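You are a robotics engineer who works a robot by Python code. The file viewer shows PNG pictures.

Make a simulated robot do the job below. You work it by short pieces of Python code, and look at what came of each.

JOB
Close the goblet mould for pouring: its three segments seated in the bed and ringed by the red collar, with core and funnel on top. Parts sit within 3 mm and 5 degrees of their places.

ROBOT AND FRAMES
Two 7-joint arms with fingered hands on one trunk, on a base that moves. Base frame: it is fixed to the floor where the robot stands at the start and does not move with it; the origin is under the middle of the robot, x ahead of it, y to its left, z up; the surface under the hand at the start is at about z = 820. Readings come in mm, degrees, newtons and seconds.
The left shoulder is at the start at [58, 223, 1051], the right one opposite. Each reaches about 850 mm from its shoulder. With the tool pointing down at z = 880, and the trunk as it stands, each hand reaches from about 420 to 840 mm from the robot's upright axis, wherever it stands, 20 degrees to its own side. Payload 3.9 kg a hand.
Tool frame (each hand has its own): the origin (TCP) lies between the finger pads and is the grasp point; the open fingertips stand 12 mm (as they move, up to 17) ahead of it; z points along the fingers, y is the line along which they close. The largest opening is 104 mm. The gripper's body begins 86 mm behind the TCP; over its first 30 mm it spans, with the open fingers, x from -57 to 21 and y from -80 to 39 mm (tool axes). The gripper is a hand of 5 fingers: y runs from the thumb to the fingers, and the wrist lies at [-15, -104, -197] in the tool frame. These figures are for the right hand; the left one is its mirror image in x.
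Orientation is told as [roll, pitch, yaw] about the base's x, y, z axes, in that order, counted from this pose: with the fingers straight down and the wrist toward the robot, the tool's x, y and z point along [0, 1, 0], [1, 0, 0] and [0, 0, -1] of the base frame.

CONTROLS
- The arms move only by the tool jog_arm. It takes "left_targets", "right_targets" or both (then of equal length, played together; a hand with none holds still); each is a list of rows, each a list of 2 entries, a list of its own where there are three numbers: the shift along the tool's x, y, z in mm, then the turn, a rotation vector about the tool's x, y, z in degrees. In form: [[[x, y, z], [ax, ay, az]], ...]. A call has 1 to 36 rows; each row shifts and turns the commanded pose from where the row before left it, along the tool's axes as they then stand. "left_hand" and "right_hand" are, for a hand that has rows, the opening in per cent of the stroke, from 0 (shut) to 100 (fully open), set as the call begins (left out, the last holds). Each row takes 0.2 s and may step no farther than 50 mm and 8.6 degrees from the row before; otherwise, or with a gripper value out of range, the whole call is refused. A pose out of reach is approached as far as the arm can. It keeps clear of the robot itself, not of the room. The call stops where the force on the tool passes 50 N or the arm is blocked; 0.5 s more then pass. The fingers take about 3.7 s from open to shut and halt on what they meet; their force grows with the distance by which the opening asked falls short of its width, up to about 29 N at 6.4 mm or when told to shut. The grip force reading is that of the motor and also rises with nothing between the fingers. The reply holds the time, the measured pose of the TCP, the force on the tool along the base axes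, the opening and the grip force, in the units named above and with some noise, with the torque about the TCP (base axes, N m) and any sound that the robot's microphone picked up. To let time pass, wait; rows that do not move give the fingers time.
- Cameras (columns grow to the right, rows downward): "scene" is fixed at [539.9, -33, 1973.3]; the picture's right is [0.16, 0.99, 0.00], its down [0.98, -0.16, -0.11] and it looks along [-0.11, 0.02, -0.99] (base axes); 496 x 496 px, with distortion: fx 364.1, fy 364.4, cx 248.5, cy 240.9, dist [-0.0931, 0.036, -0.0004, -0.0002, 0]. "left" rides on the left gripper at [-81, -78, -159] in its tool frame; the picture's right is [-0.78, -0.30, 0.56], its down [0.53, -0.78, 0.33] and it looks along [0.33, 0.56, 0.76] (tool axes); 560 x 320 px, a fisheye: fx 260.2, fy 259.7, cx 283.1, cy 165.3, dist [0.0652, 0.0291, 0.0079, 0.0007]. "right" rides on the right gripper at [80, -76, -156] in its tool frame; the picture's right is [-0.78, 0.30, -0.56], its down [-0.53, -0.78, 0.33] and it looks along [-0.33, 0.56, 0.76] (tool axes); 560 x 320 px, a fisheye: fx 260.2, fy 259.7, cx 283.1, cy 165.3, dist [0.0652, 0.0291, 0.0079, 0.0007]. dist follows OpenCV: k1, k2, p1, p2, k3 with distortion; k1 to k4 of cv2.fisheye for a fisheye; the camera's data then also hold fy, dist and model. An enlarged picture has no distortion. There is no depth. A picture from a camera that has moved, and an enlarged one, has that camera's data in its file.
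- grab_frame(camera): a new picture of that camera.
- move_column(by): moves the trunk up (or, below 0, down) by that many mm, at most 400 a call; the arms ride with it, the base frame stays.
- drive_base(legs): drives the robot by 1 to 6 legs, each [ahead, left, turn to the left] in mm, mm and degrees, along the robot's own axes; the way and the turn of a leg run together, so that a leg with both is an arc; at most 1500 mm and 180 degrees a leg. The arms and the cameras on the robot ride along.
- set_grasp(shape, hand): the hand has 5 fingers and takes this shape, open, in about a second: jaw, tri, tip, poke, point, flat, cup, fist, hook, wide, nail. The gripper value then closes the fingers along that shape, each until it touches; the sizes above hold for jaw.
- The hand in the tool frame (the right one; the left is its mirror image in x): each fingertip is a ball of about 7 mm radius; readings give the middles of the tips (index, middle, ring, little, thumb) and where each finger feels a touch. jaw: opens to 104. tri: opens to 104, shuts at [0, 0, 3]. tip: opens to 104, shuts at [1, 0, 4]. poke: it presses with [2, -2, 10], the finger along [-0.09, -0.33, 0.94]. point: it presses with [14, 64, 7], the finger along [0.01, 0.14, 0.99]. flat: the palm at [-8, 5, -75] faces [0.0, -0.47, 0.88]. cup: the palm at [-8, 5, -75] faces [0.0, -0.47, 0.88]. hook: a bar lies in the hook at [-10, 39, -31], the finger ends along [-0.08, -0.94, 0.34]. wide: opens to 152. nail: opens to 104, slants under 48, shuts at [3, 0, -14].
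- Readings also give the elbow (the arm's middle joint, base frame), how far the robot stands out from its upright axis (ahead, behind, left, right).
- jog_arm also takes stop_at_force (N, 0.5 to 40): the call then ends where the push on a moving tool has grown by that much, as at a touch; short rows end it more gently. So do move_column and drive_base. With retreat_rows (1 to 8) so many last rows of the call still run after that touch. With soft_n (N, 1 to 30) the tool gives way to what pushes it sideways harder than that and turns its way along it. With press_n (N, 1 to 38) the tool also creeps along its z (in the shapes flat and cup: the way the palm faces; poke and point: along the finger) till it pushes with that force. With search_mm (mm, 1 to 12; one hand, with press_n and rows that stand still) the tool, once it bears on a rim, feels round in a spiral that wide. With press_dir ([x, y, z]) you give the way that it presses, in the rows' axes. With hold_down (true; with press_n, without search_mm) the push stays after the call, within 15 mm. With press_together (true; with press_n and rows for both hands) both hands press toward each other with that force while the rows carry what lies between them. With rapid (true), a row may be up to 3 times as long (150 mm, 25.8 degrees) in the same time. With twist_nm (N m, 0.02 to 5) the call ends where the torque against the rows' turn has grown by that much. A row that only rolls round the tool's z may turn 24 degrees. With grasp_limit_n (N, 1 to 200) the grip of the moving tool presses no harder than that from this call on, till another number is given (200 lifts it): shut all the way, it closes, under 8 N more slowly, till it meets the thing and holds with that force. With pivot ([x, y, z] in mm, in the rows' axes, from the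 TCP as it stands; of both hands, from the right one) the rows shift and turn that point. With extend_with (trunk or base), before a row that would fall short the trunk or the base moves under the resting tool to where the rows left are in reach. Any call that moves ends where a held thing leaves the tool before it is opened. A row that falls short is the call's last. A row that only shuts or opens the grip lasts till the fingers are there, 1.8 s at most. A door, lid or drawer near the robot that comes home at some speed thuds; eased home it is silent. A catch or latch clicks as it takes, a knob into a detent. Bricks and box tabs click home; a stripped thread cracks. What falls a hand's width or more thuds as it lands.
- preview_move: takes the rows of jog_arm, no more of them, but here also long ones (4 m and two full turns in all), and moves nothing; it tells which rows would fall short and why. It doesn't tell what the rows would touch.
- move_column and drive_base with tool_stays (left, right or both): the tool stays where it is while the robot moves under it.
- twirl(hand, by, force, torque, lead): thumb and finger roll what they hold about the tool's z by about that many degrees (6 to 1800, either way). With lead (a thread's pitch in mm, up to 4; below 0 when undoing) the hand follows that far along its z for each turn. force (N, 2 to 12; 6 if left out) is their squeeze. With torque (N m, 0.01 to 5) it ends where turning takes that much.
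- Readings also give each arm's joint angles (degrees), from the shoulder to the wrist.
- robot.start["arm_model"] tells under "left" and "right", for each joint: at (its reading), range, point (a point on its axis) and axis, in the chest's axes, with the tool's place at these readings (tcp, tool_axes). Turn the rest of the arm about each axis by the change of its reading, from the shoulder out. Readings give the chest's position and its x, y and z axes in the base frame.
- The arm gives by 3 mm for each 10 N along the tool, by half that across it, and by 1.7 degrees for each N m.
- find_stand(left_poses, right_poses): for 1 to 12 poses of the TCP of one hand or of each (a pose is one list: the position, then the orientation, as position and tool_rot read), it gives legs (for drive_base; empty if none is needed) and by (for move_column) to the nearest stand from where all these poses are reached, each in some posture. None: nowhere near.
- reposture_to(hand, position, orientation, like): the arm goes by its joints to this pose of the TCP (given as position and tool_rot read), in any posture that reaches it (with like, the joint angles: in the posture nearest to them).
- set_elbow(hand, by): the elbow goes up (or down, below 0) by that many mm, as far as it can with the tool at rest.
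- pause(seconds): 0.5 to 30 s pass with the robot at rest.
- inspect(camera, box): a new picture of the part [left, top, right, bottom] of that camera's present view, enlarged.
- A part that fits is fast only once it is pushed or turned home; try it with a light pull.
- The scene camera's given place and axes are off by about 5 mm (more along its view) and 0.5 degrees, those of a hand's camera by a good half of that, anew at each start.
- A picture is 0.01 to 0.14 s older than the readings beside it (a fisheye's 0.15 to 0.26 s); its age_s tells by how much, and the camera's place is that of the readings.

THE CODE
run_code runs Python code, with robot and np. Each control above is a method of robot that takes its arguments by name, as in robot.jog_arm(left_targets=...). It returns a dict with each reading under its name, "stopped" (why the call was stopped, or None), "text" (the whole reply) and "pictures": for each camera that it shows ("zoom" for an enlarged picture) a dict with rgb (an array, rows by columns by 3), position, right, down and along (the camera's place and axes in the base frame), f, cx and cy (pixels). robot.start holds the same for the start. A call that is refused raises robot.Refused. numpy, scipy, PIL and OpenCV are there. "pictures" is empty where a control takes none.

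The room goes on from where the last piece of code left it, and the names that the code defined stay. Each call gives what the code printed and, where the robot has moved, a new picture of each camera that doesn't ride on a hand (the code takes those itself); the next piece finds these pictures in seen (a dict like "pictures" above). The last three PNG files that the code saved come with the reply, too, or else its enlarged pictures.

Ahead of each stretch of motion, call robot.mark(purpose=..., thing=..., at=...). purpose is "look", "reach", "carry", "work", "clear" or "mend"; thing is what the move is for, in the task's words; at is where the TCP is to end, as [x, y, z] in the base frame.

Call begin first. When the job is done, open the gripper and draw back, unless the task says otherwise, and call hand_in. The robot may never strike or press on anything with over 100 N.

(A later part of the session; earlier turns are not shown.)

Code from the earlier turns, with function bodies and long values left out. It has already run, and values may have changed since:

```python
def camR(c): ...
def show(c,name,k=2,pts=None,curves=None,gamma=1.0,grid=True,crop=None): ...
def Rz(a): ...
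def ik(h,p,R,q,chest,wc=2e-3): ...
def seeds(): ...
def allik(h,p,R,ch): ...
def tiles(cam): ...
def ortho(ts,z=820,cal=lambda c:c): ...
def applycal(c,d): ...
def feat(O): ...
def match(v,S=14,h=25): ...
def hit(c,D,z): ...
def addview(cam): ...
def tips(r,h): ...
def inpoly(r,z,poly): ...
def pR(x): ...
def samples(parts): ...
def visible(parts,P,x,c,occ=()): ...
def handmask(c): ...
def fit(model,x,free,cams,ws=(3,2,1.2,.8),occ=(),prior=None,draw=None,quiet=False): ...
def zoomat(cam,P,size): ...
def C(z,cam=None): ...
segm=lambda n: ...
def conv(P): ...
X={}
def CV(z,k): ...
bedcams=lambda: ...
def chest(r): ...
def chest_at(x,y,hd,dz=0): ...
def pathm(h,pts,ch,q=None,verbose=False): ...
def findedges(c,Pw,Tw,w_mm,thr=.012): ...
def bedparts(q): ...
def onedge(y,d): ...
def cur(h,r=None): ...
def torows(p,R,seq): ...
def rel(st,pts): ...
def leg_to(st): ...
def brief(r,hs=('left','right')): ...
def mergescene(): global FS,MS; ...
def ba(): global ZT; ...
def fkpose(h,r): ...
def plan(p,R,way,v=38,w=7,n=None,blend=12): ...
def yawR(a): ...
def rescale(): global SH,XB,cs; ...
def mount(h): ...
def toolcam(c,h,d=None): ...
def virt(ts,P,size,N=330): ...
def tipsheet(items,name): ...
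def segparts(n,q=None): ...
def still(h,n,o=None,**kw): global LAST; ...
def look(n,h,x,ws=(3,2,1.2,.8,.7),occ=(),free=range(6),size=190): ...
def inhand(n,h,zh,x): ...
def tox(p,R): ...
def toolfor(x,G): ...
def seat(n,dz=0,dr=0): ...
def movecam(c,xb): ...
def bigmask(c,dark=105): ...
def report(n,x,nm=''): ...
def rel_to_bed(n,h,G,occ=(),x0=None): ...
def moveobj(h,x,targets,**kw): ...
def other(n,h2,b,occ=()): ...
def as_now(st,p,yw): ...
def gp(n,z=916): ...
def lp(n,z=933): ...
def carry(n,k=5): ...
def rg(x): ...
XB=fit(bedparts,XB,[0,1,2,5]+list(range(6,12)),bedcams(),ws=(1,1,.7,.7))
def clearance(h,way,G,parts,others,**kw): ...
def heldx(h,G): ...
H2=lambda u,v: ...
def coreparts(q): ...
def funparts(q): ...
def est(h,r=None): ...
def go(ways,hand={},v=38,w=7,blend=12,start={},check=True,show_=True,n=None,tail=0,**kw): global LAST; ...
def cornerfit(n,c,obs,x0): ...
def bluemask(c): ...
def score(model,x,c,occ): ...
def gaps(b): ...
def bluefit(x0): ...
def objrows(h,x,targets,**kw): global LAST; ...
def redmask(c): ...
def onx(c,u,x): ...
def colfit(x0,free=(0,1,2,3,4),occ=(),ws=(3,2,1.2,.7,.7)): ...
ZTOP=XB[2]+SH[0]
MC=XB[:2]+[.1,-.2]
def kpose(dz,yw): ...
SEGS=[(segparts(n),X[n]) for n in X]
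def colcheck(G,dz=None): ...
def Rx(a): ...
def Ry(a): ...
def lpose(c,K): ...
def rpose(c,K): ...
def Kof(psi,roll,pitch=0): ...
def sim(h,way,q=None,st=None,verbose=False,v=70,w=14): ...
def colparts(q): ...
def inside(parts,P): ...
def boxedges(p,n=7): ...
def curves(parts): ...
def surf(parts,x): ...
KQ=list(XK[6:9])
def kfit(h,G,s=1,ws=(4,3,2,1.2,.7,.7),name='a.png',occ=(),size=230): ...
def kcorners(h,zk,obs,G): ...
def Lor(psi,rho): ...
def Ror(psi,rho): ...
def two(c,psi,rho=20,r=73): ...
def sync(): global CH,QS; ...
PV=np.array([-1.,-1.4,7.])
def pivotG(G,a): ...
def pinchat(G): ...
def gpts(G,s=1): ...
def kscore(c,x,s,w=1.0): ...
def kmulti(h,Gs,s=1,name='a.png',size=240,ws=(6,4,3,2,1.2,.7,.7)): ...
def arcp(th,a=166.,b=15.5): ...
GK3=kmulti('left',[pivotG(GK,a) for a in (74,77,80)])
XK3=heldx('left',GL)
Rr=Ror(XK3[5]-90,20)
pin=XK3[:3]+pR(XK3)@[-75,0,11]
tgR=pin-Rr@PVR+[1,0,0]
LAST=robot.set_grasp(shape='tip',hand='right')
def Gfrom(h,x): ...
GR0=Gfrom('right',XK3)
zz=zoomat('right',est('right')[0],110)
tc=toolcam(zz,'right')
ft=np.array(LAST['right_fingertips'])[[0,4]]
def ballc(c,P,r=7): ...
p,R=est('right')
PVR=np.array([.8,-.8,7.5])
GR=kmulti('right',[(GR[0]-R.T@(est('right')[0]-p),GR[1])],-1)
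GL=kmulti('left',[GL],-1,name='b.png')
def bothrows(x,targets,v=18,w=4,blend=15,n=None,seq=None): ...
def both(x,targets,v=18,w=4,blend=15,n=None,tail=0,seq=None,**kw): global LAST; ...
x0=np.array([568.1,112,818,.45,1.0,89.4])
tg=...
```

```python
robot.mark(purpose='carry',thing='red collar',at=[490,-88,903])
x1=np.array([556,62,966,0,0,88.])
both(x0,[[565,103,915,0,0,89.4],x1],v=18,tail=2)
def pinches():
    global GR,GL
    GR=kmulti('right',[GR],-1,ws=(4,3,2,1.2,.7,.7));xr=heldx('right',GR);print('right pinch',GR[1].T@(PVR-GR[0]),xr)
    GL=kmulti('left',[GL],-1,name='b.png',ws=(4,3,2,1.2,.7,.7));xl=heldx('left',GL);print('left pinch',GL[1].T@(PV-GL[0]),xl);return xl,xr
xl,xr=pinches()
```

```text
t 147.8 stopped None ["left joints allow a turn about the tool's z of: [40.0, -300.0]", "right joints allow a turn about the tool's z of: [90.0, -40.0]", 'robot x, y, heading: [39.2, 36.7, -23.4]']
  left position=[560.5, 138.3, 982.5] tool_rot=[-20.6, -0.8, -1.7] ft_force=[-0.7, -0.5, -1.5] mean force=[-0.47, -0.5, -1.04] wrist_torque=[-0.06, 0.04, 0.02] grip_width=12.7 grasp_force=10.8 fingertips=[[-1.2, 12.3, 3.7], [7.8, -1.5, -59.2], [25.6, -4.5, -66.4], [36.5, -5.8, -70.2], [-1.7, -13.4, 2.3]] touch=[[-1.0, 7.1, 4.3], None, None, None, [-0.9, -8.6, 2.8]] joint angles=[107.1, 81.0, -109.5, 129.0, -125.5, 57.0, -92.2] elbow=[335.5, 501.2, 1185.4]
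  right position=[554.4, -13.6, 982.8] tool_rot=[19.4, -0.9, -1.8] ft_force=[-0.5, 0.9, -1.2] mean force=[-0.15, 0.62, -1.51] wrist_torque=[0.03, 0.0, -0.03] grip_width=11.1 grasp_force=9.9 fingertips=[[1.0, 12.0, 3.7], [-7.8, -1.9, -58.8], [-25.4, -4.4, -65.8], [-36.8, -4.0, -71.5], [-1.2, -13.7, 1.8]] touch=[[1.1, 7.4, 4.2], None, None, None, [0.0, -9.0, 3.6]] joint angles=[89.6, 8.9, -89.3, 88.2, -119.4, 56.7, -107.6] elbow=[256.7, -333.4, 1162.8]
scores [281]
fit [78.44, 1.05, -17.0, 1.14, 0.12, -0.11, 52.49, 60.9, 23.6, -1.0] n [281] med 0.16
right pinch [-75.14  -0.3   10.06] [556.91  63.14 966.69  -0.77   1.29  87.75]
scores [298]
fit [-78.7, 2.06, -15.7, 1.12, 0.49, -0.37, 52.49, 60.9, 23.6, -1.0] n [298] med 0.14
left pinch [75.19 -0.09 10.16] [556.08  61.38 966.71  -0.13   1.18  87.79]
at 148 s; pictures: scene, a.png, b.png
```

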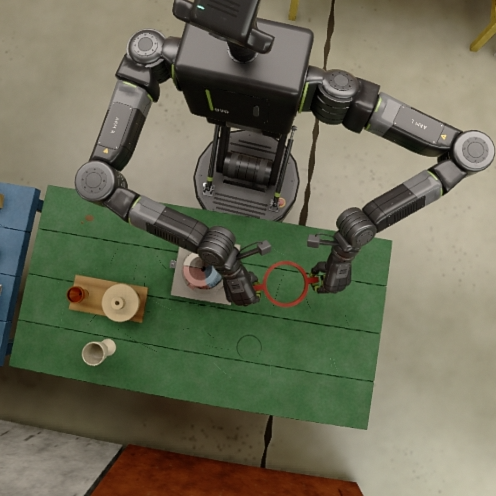

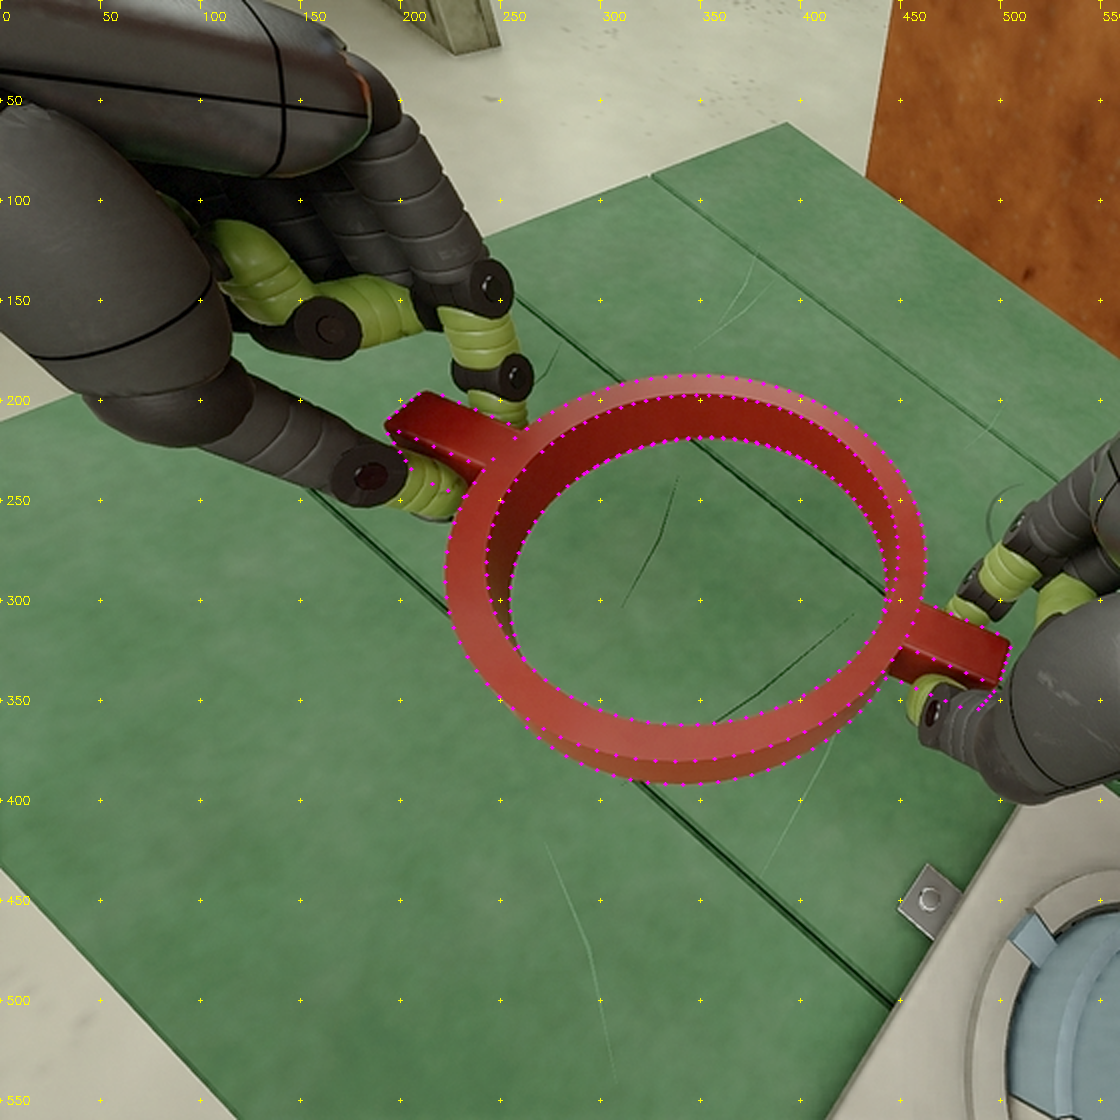

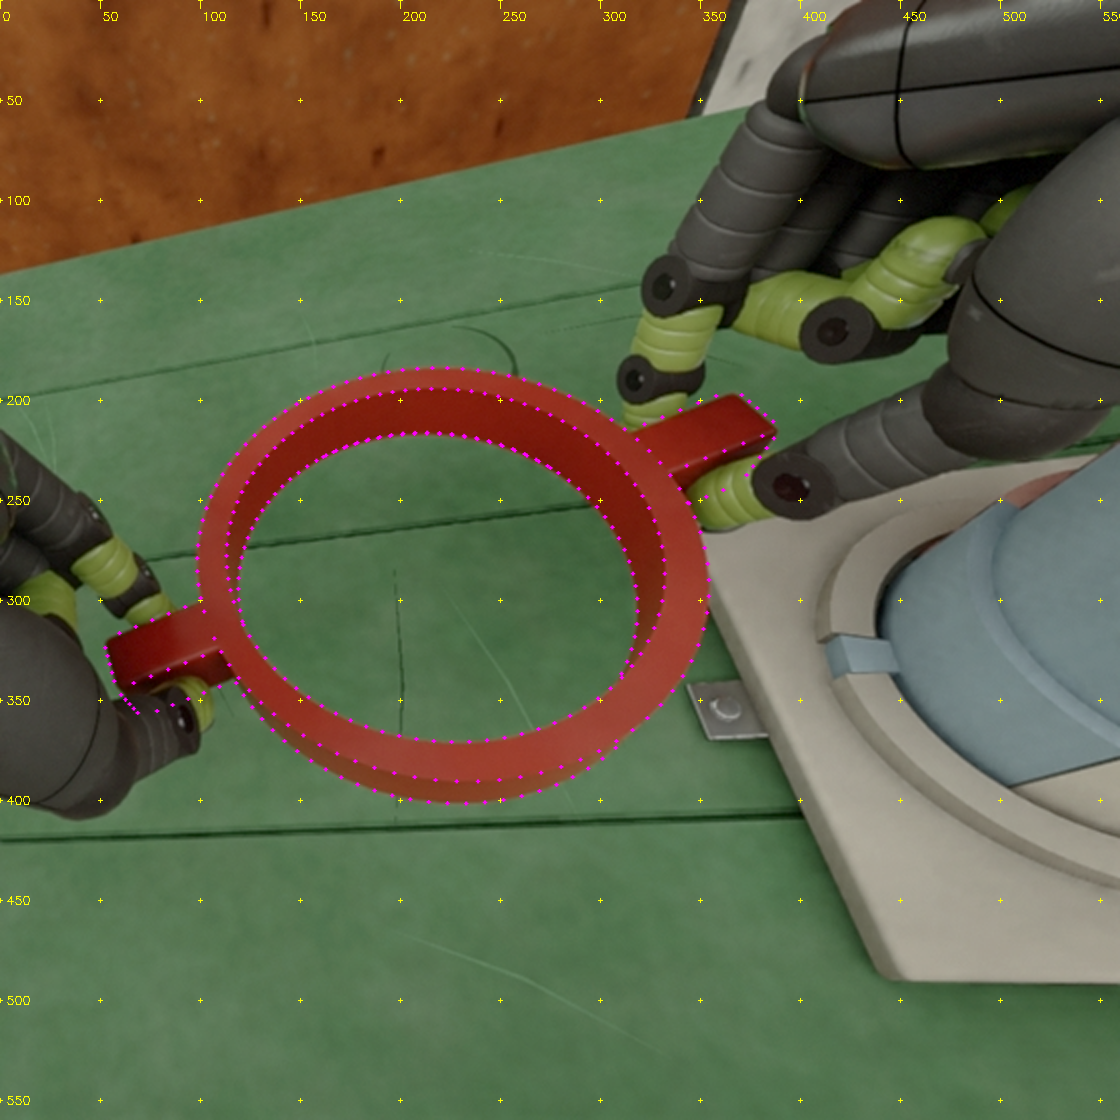

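```python
xm=(xl+xr)/2
both(xm,[[MC[0]+8,MC[1]+22,966,0,0,79],[*MC,951,0,0,78]],v=20,blend=8,tail=2)
xl,xr=pinches()
print(X, [ (type(s[0]),s[1]) for s in SEGS]); print(segparts('pink'))
```

```text
t 152.1 stopped None ["left joints allow a turn about the tool's z of: [70.0, -280.0]", "right joints allow a turn about the tool's z of: [320.0, -30.0]", 'robot x, y, heading: [39.2, 36.7, -23.4]']
  left position=[491.4, -86.8, 965.7] tool_rot=[-20.2, -2.1, -11.4] ft_force=[0.4, 1.0, -0.8] mean force=[0.02, 0.94, -0.66] wrist_torque=[-0.01, -0.02, 0.0] grip_width=12.7 grasp_force=9.8 fingertips=[[-1.2, 12.3, 3.7], [7.8, -1.5, -59.2], [25.6, -4.5, -66.4], [36.5, -5.8, -70.2], [-1.7, -13.4, 2.3]] touch=[[-1.1, 6.7, 4.4], None, None, None, [-1.3, -9.0, 3.1]] joint angles=[100.2, 38.9, -105.6, 123.5, -135.2, 68.8, -64.4] elbow=[465.2, 305.6, 1209.9]
  right position=[458.7, -236.8, 964.5] tool_rot=[20.3, -1.8, -11.4] ft_force=[-0.3, -1.6, -1.8] mean force=[0.1, -0.85, -1.26] wrist_torque=[0.02, 0.02, -0.02] grip_width=11.1 grasp_force=9.8 fingertips=[[1.0, 12.0, 3.7], [-7.8, -1.9, -58.8], [-25.4, -4.4, -65.8], [-36.8, -4.0, -71.5], [0.2, -13.7, 3.3]] touch=[[1.8, 7.3, 3.6], None, None, None, [-0.5, -8.7, 2.9]] joint angles=[86.3, 48.1, -88.9, 112.6, -120.0, 51.9, -111.6] elbow=[92.7, -475.9, 1152.1]
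scores [293]
fit [78.56, -0.14, -16.69, -0.25, -0.38, -0.29, 52.49, 60.9, 23.6, -1.0] n [293] med 0.13
right pinch [-75.16   0.27  10.4 ] [ 475.42 -161.88  950.03    0.33   -0.07   77.71]
scores [282]
fit [-78.3, 2.03, -16.62, 0.38, -0.26, -0.58, 52.49, 60.9, 23.6, -1.0] n [282] med 0.15
left pinch [74.96 -0.05 10.03] [ 475.01 -163.63  949.44    0.56    0.01   77.64]
{'blue': array([ 474.92, -161.35,  833.03,    0.  ,    0.  ,   61.  ]), 'pink': array([ 475.45, -161.43,  833.01,    0.  ,    0.  ,  -48.94]), 'white': array([ 473.95, -160.99,  833.03,    0.  ,    0.  , -178.92])} [(<class 'list'>, array([ 474.92, -161.35,  833.03,    0.  ,    0.  ,   61.  ])), (<class 'list'>, array([ 475.45, -161.43,  833.01,    0.  ,    0.  ,  -48.94])), (<class 'list'>, array([ 473.95, -160.99,  833.03,    0.  ,    0.  , -178.92]))]
[([(np.float64(33.51167453517495), np.float64(109.29249990919642)), (np.float64(49.06599811930805), np.float64(109.29249990919642)), (np.float64(52.042132431462804), np.float64(103.15925014428291)), (np.float64(52.042132431462804), np.float64(54.39488725931487)), (np.float64(57.94412851671564), np.float64(54.39488725931487)), (np.float64(57.94412851671564), 0), (np.float64(30.16352343400085), 0), (np.float64(30.16352343400085), 3.0), (np.float64(6.997937436688198), np.float64(15.483942029453772)), (np.float64(6.997937436688198), np.float64(49.4681784317614)), (np.float64(27.951531715507457), np.float64(69.47664897631529))], -59.5, 59.5, 30, [0, 1, 2, 3, 4, 9, 10]), ([(np.float64(57.94412851671564), 1), (np.float64(72.99572671028206), 1), (np.float64(72.99572671028206), np.float64(11.86431921737367)), (np.float64(57.94412851671564), np.float64(11.86431921737367))], -9, 9, 8, [])]
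at 152 s; pictures: scene, a.png, b.png
```

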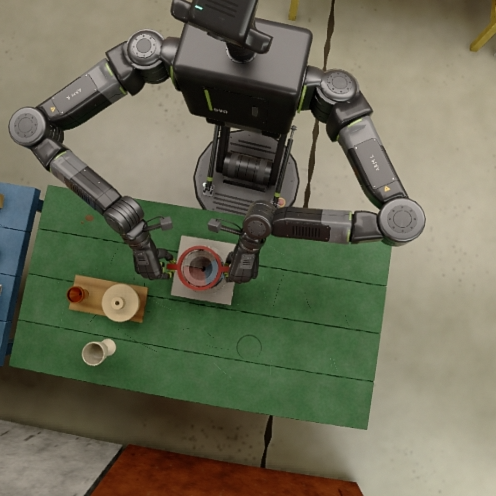

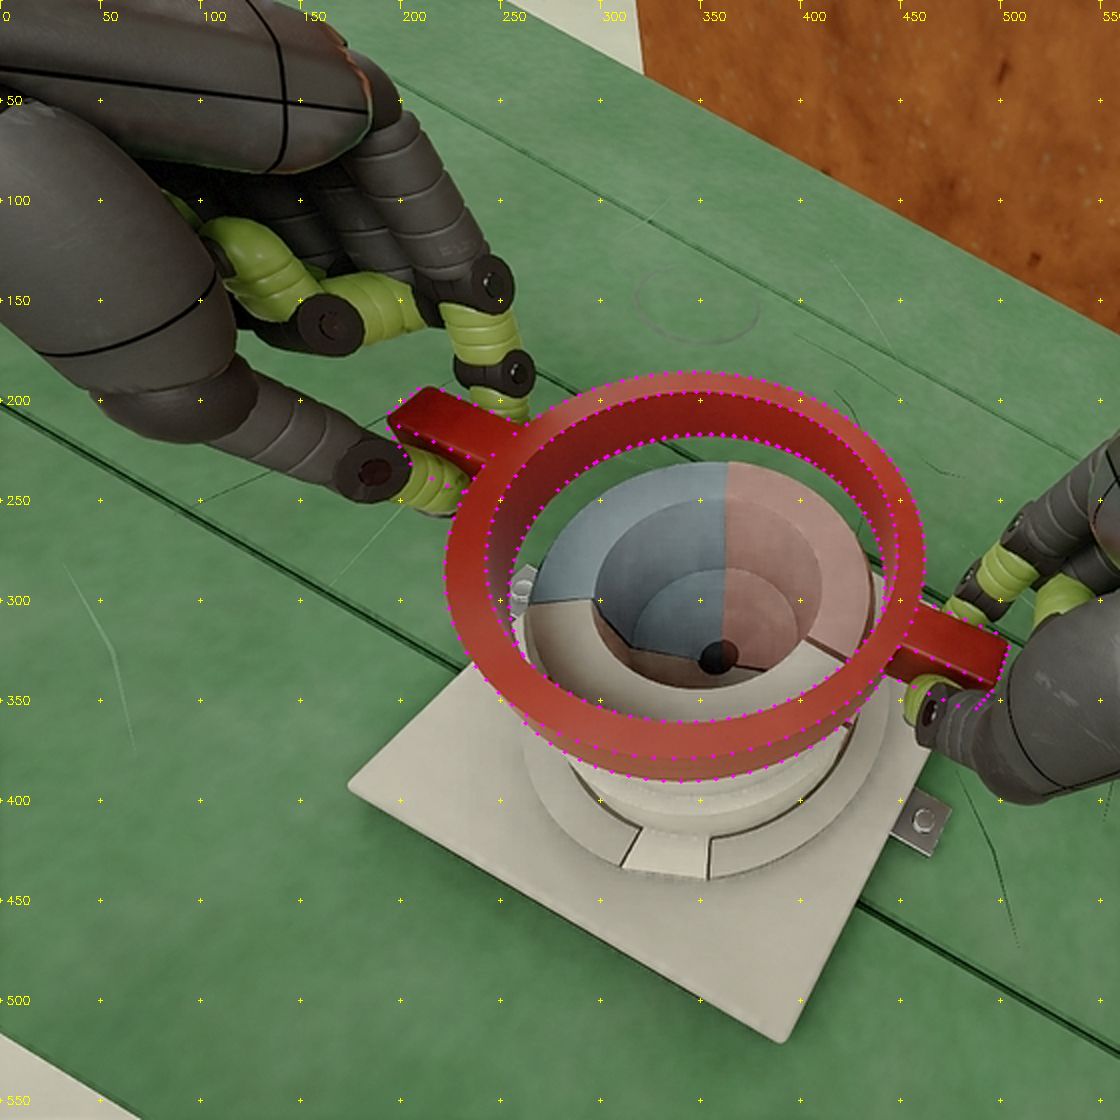

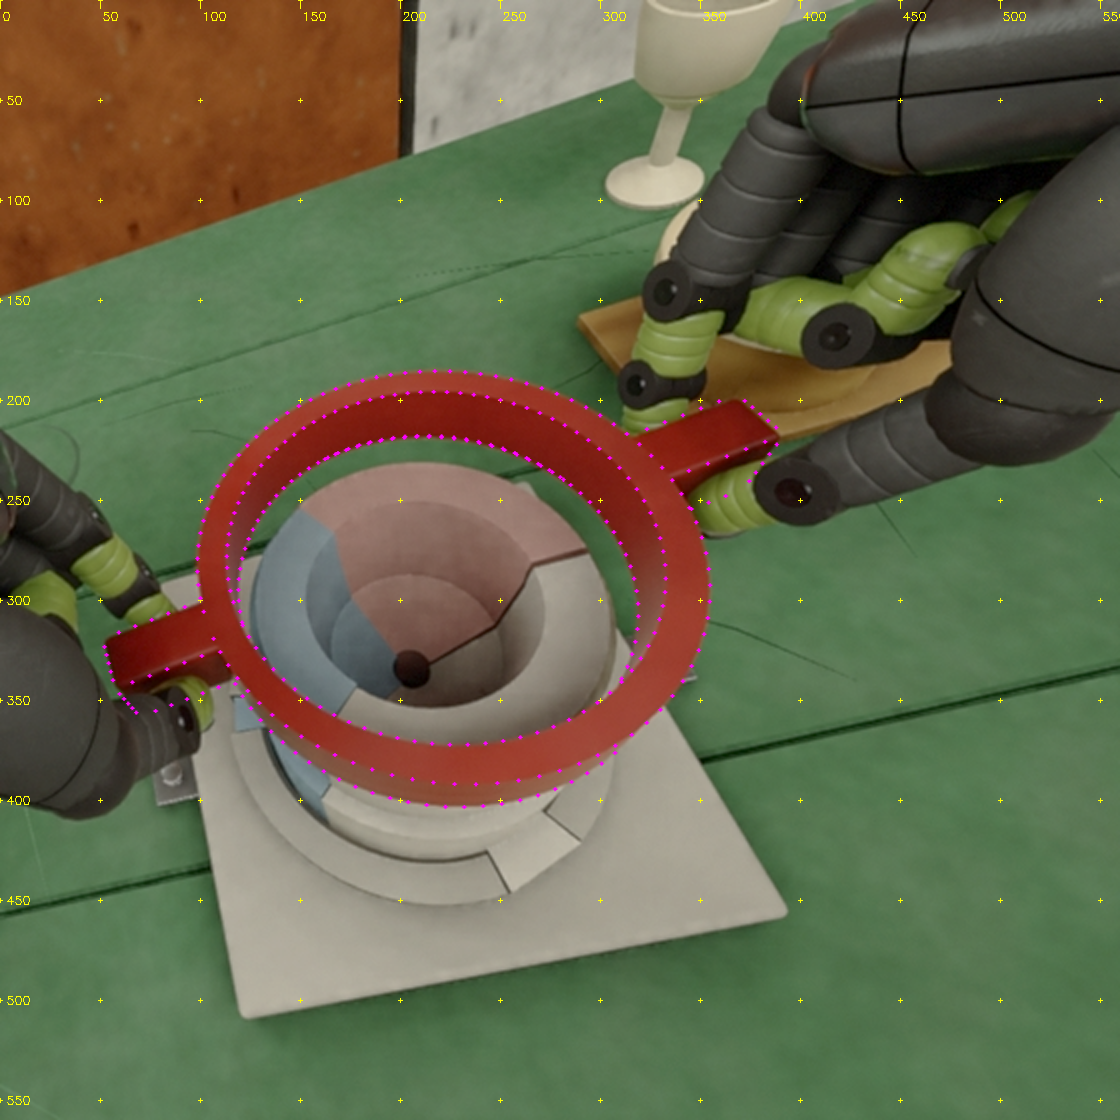

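```python
print(bedparts(XB[6:]),XB)
PROF=[(float(a),float(b)) for a,b in segparts('pink')[0][0]]
def topring(q): return [([(a+q[0],b-109.29) for a,b in PROF],0,360,90,[0,1,2,10])]
def relcheck(h,G,name,size=260,free=range(6)):
    x0=heldx(h,G);zz=C(zoomat(h,np.r_[MC,(ZTOP+x0[2])/2-20],size))
    xk=fit(colparts,np.r_[x0,KQ,-1],range(6),[redmask(zz)],ws=(3,2,1.2,.7,.7),occ=SEGS,prior=.1,quiet=True);oc=[(colparts(xk[6:]),xk[:6])]
    xb=fit(bedparts,XB,free,[zz],ws=(4,3,2,1,.7),occ=SEGS+oc,prior=.1)
    xt=fit(topring,np.r_[xb[:3]+pR(xb)@[0,0,ZTOP-XB[2]],xb[3:6],.3],[0,1,2],[zz],ws=(2,1.2,.8,.7),occ=oc,draw=[name])
    Q=pR(XB)@pR(xb).T;xk2=tox(Q@(xk[:3]-xb[:3])+XB[:3],Q@pR(xk))
    print(h,'collar vs bed',xk2[:3]-np.r_[MC,ZTOP],xk2[3:],'vs top',Q@(xk[:3]-xt[:3]));return xk2,Q@(xk[:3]-xt[:3])
a1,t1=relcheck('left',GL,'a.png');a2,t2=relcheck('right',GR,'b.png')
zs=C(zoomat('scene',np.r_[MC,950],220));xs=fit(colparts,np.r_[(a1+a2)/2,KQ,-1],[0,1,5],[redmask(zs)],ws=(2,1.2,.8),occ=SEGS,draw=['c.png'])
xt=fit(topring,np.r_[MC,ZTOP,0,0,0,.3],[0,1],[zs],ws=(2,1.2,.8),occ=[(colparts(xs[6:]),xs[:6])]);print(xs[:3]-xt[:3])
```

```text
[([(np.float64(58.60988879100809), 0), (np.float64(58.60988879100809), np.float64(9.133359024767842)), (np.float64(60.78671540500461), np.float64(12.321474778933661)), (np.float64(73.79686623442907), np.float64(12.321474778933661)), (np.float64(73.79686623442907), 0)], np.float64(12.733483984965202), np.float64(120.2665160150348), 30, [0, 1, 2, 3]), ([(np.float64(58.60988879100809), 0), (np.float64(58.60988879100809), np.float64(9.133359024767842)), (np.float64(60.78671540500461), np.float64(12.321474778933661)), (np.float64(73.79686623442907), np.float64(12.321474778933661)), (np.float64(73.79686623442907), 0)], np.float64(139.7334839849652), np.float64(233.2665160150348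), 30, [0, 1, 2, 3]), ([(np.float64(58.60988879100809), 0), (np.float64(58.60988879100809), np.float64(9.133359024767842)), (np.float64(60.78671540500461), np.float64(12.321474778933661)), (np.float64(73.79686623442907), np.float64(12.321474778933661)), (np.float64(73.79686623442907), 0)], np.float64(246.7334839849652), np.float64(347.2665160150348), 30, [0, 1, 2, 3])] [ 474.62 -161.09  833.03    0.      0.    180.96   58.61   60.79   73.8    12.32    3.19    0.73]
fit [475.93, -162.51, 833.19, 0.48, -1.37, 181.93, 58.61, 60.79, 73.8, 12.32, 3.19, 0.73] n [83] med 0.07
fit [475.56, -164.44, 939.87, 0.48, -1.37, 181.93, 0.3] n [183] med 0.23
left collar vs bed [1.76 0.21 6.89] [ 0.57  1.24 76.76] vs top [-0.3   1.07  9.51]
fit [476.46, -160.66, 833.45, 0.73, -1.92, 180.24, 58.61, 60.79, 73.8, 12.32, 3.19, 0.73] n [91] med 0.08
fit [473.42, -162.62, 943.11, 0.73, -1.92, 180.24, 0.3] n [164] med 0.27
right collar vs bed [2.74 0.48 7.26] [-0.41  1.84 78.38] vs top [2.19 0.84 6.84]
fit [474.05, -162.05, 949.39, 0.08, 1.54, 78.57, 52.49, 60.9, 23.6, -1.0] n [204] med 0.15
fit [474.23, -161.52, 942.32, 0.0, 0.0, 0.0, 0.3] n [252] med 0.15
[-0.17 -0.53  7.07]
at 152 s; pictures: a.png, b.png, c.png
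```

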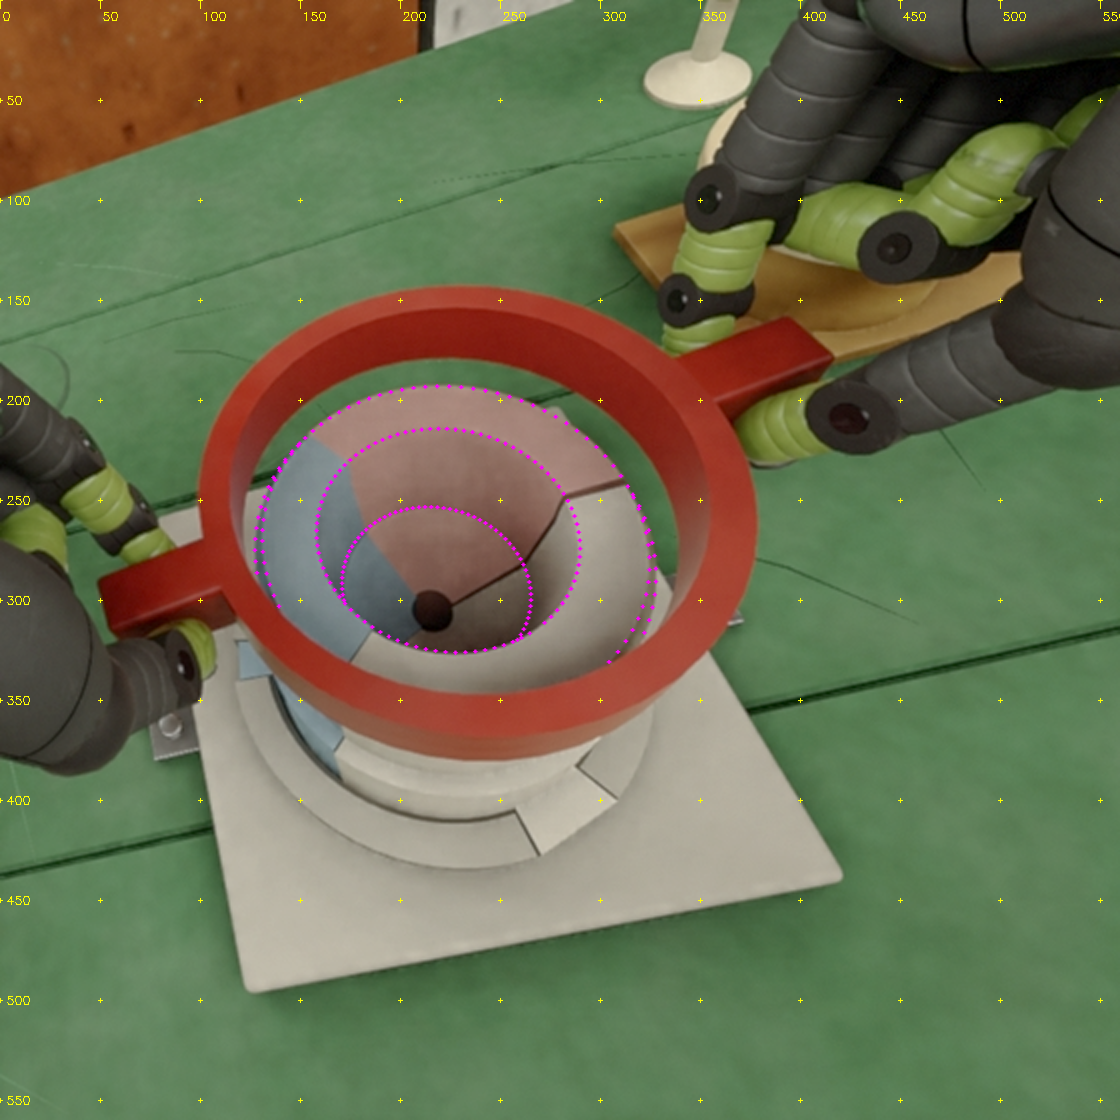

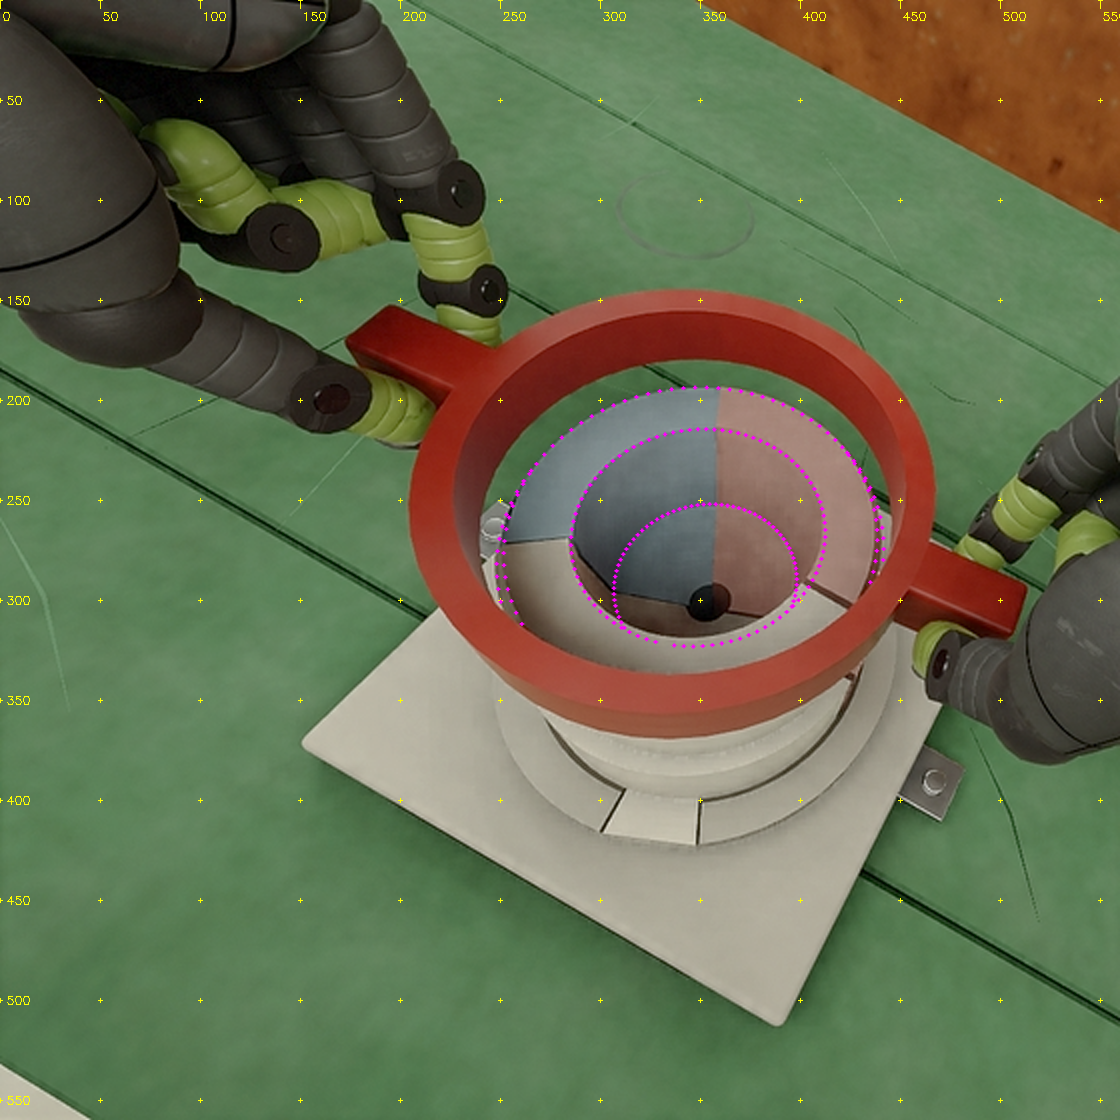

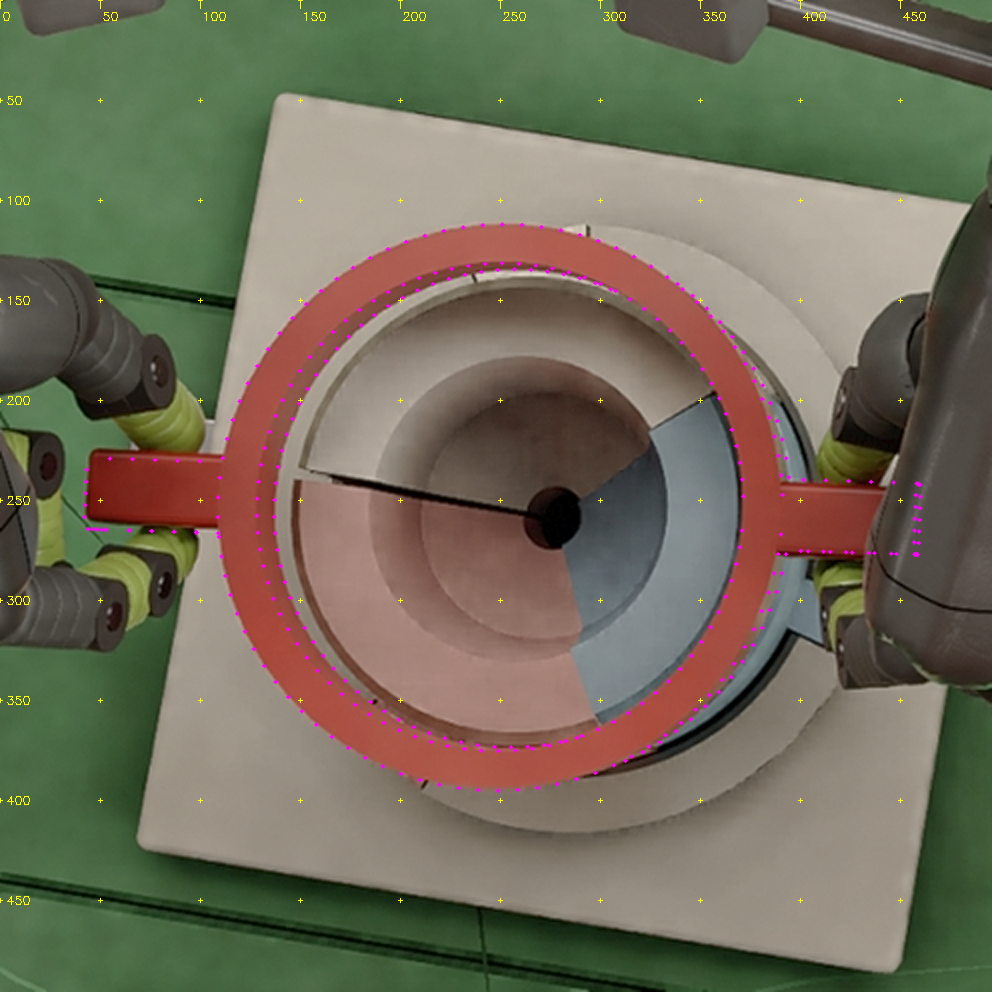

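```python
xm=np.array([MC[0]+.1,MC[1]-.1,949.7,.35,.1,77.7])
both(xm,[[*MC,943,0,0,77.7],[*MC,926,0,0,77.7]],v=4,blend=1,tail=3,stop_at_force=7)
xl,xr=pinches()
print('sum force',np.array(LAST['left_mean force'])+LAST['right_mean force'] if 'left_mean force' in LAST else None)
```

```text
t 154.5 stopped None ["left joints allow a turn about the tool's z of: [120.0, -280.0]", "right joints allow a turn about the tool's z of: [320.0, -30.0]", 'robot x, y, heading: [39.2, 36.7, -23.4]']
  left position=[490.2, -88.0, 943.2] tool_rot=[-20.2, -2.1, -11.3] ft_force=[-0.1, 1.6, -0.6] mean force=[0.42, 2.3, -1.17] wrist_torque=[-0.04, -0.02, -0.01] grip_width=12.7 grasp_force=10.5 fingertips=[[-1.2, 12.3, 3.7], [7.8, -1.5, -59.2], [25.6, -4.5, -66.4], [36.5, -5.8, -70.2], [-1.7, -13.4, 2.3]] touch=[[-1.5, 7.3, 4.4], None, None, None, [-1.8, -9.3, 2.7]] joint angles=[97.0, 38.5, -106.9, 122.8, -139.5, 68.1, -62.9] elbow=[468.3, 300.7, 1193.6]
  right position=[459.8, -237.0, 941.6] tool_rot=[19.7, -2.3, -11.5] ft_force=[0.0, -2.7, -1.1] mean force=[-0.09, -2.3, -1.49] wrist_torque=[0.03, -0.04, -0.04] grip_width=12.0 grasp_force=10.2 fingertips=[[1.0, 12.0, 3.7], [-7.8, -1.9, -58.8], [-25.4, -4.4, -65.8], [-36.8, -4.0, -71.5], [0.5, -14.0, 2.8]] touch=[[2.2, 7.6, 3.3], None, None, None, [-0.8, -8.8, 3.4]] joint angles=[83.5, 47.7, -89.9, 112.3, -124.4, 50.2, -110.1] elbow=[94.9, -476.1, 1142.4]
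scores [213]
fit [78.79, 0.58, -16.65, -0.49, -0.46, 0.18, 52.49, 60.9, 23.6, -1.0] n [213] med 0.06
right pinch [-75.42   0.18  10.44] [ 475.96 -159.84  925.97    0.2    -0.96   77.88]
scores [198]
fit [-78.42, 0.6, -16.26, -1.01, 0.37, -0.11, 52.49, 60.9, 23.6, -1.0] n [198] med 0.06
left pinch [74.92  0.43 10.5 ] [ 475.15 -163.46  927.51   -0.03   -0.92   77.57]
sum force [ 0.33  0.   -2.66]
at 155 s; pictures: scene, a.png, b.png
```

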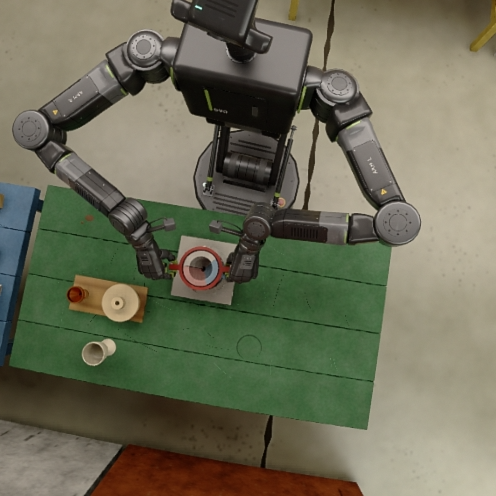

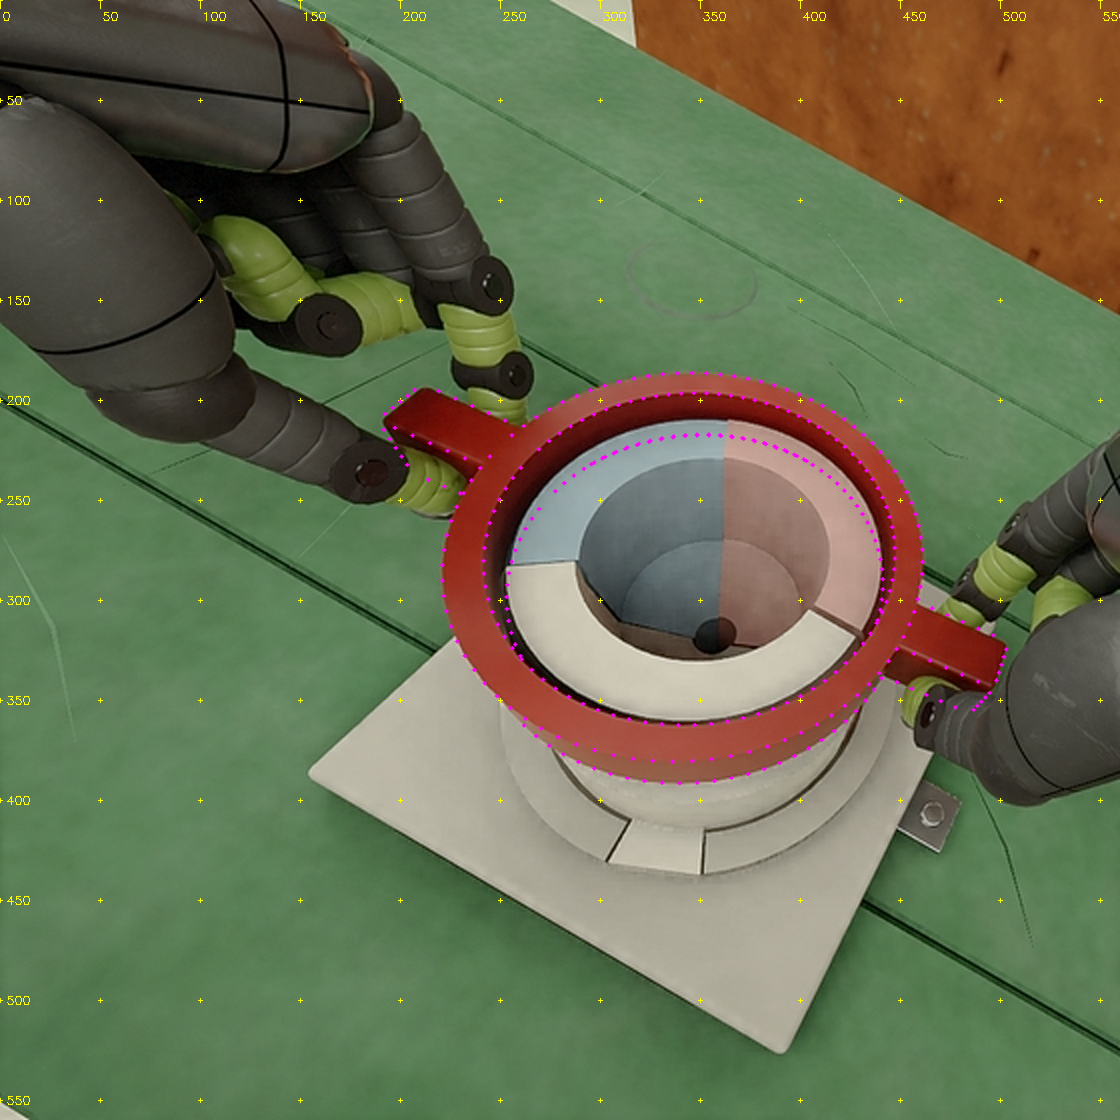

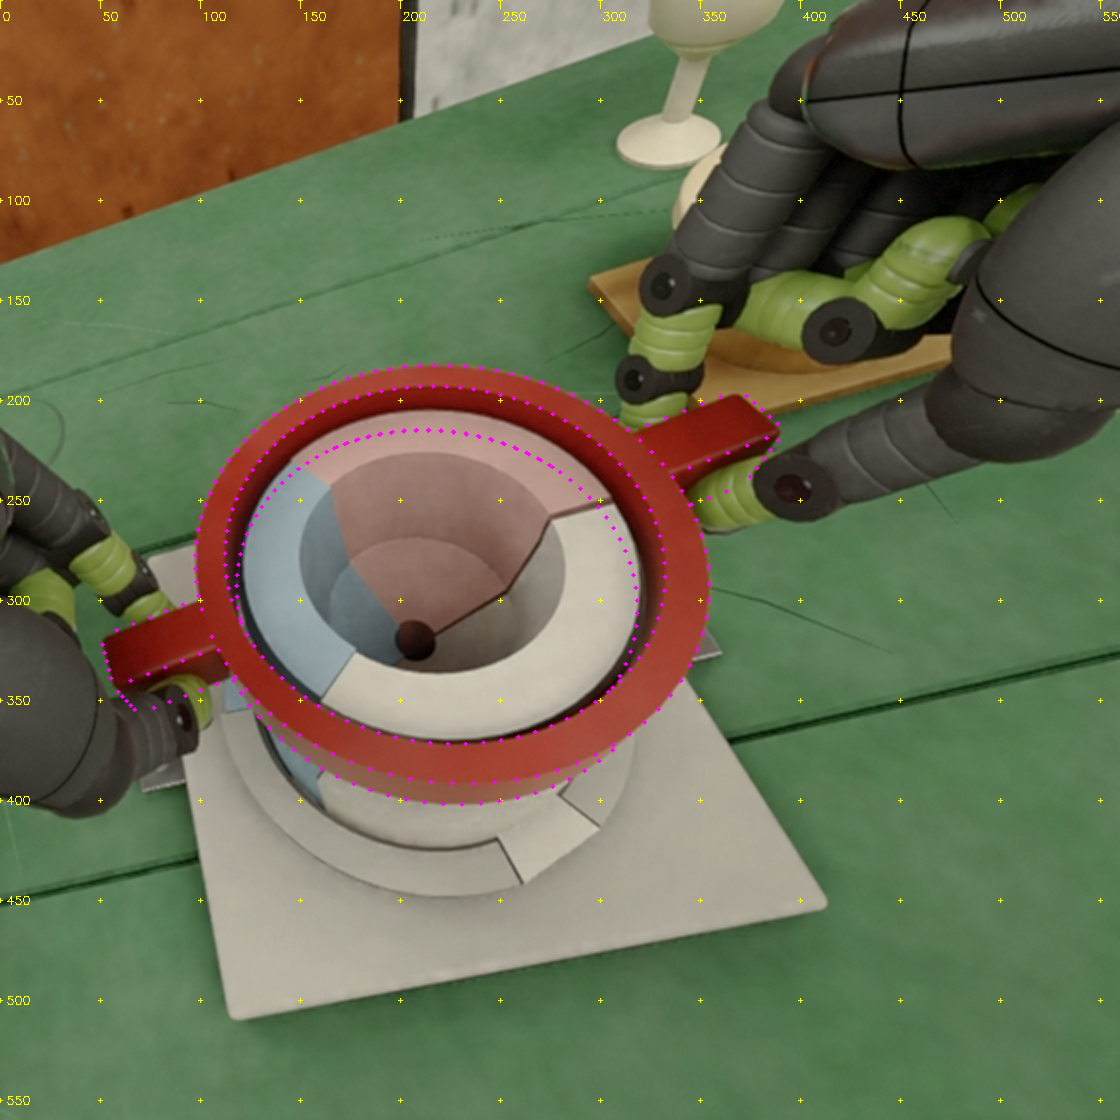

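```python
xm=np.array([MC[0],MC[1],926.8,.1,-.5,77.7])
both(xm,[[*MC,892,0,0,77.7]],v=5,stop_at_force=6)
if not LAST['stopped']:
    xm=np.array([*MC,892,0,0,77.7])
    both(xm,None,seq=[(np.r_[MC,892-1.3*(i+1)],pR(xm)) for i in range(7)],tail=2,stop_at_force=4)
xl,xr=pinches()
```

```text
t 156.9 stopped None ["left joints allow a turn about the tool's z of: [120.0, -290.0]", "right joints allow a turn about the tool's z of: [320.0, -20.0]", 'robot x, y, heading: [39.2, 36.7, -23.4]']
  left position=[492.1, -86.7, 908.1] tool_rot=[-20.6, -2.2, -11.4] ft_force=[-0.4, 1.2, -0.5] wrist_torque=[-0.02, 0.02, -0.02] grip_width=12.7 grasp_force=9.8 fingertips=[[-1.2, 12.3, 3.7], [7.8, -1.5, -59.2], [25.6, -4.5, -66.4], [36.5, -5.8, -70.2], [-1.7, -13.4, 2.3]] touch=[[-0.7, 7.4, 3.9], None, None, None, [-0.9, -9.8, 3.7]] joint angles=[92.3, 38.2, -108.7, 121.2, -145.7, 66.2, -60.9] elbow=[469.8, 298.5, 1169.4]
  right position=[458.2, -237.1, 907.4] tool_rot=[19.7, -1.6, -11.6] ft_force=[-1.0, -1.6, -1.7] wrist_torque=[0.04, -0.01, -0.04] grip_width=12.0 grasp_force=10.2 fingertips=[[1.0, 12.0, 3.7], [-7.8, -1.9, -58.8], [-25.4, -4.4, -65.8], [-36.8, -4.0, -71.5], [0.5, -14.0, 2.8]] touch=[[2.1, 7.1, 3.9], None, None, None, [0.1, -8.8, 2.8]] joint angles=[79.6, 46.9, -91.0, 110.5, -128.3, 47.9, -109.1] elbow=[96.4, -475.1, 1122.6]
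t 158.6 stopped stopped in row 6 (left hand): the force on the tool changed by as much as was asked; the commanded pose now lies on the row's line, as far along as the tool got ["left joints allow a turn about the tool's z of: [120.0, -290.0]", "right joints allow a turn about the tool's z of: [320.0, -20.0]", 'robot x, y, heading: [39.2, 36.7, -23.4]', "stopped in row 6 (left hand): the force on the tool changed by as much as was asked; the commanded pose now lies on the row's line, as far along as the tool got"]
  left position=[493.4, -87.4, 905.0] tool_rot=[-20.7, -2.1, -11.4] ft_force=[-0.5, 3.0, 0.8] wrist_torque=[-0.02, 0.01, 0.01] grip_width=12.8 grasp_force=10.5 fingertips=[[-1.2, 12.3, 3.7], [7.8, -1.5, -59.2], [25.6, -4.5, -66.4], [36.5, -5.8, -70.2], [-1.7, -13.4, 2.3]] touch=[[-1.0, 6.5, 3.7], None, None, None, [-1.0, -8.8, 4.0]] joint angles=[91.7, 38.1, -108.8, 120.7, -146.3, 65.9, -60.8] elbow=[469.2, 300.4, 1168.4]
  right position=[459.1, -236.7, 903.2] tool_rot=[19.7, -1.6, -11.6] ft_force=[-1.1, -2.7, 1.4] wrist_torque=[-0.02, 0.0, -0.02] grip_width=11.8 grasp_force=9.7 fingertips=[[1.9, 10.4, 4.0], [-7.8, -1.9, -58.8], [-25.4, -4.4, -65.8], [-36.8, -4.0, -71.5], [0.5, -14.0, 2.8]] touch=[[1.6, 7.2, 3.6], None, None, None, [0.8, -9.4, 2.7]] joint angles=[79.1, 46.7, -91.1, 110.1, -128.7, 47.6, -109.2] elbow=[95.8, -478.8, 1119.6]
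scores [110]
fit [78.74, 0.01, -17.71, -0.13, 0.57, -0.75, 52.49, 60.9, 23.6, -1.0] n [110] med 0.07
right pinch [-75.61  -0.38  10.13] [ 475.63 -159.95  886.45   -0.27   -0.18   76.91]
scores [110]
fit [-78.15, 1.71, -17.28, 0.72, -0.67, -0.32, 52.49, 60.9, 23.6, -1.0] n [110] med 0.08
left pinch [74.88  0.02 10.15] [ 474.19 -163.3   886.61    0.3    -0.23   77.11]
at 159 s; pictures: scene, a.png, b.png
```

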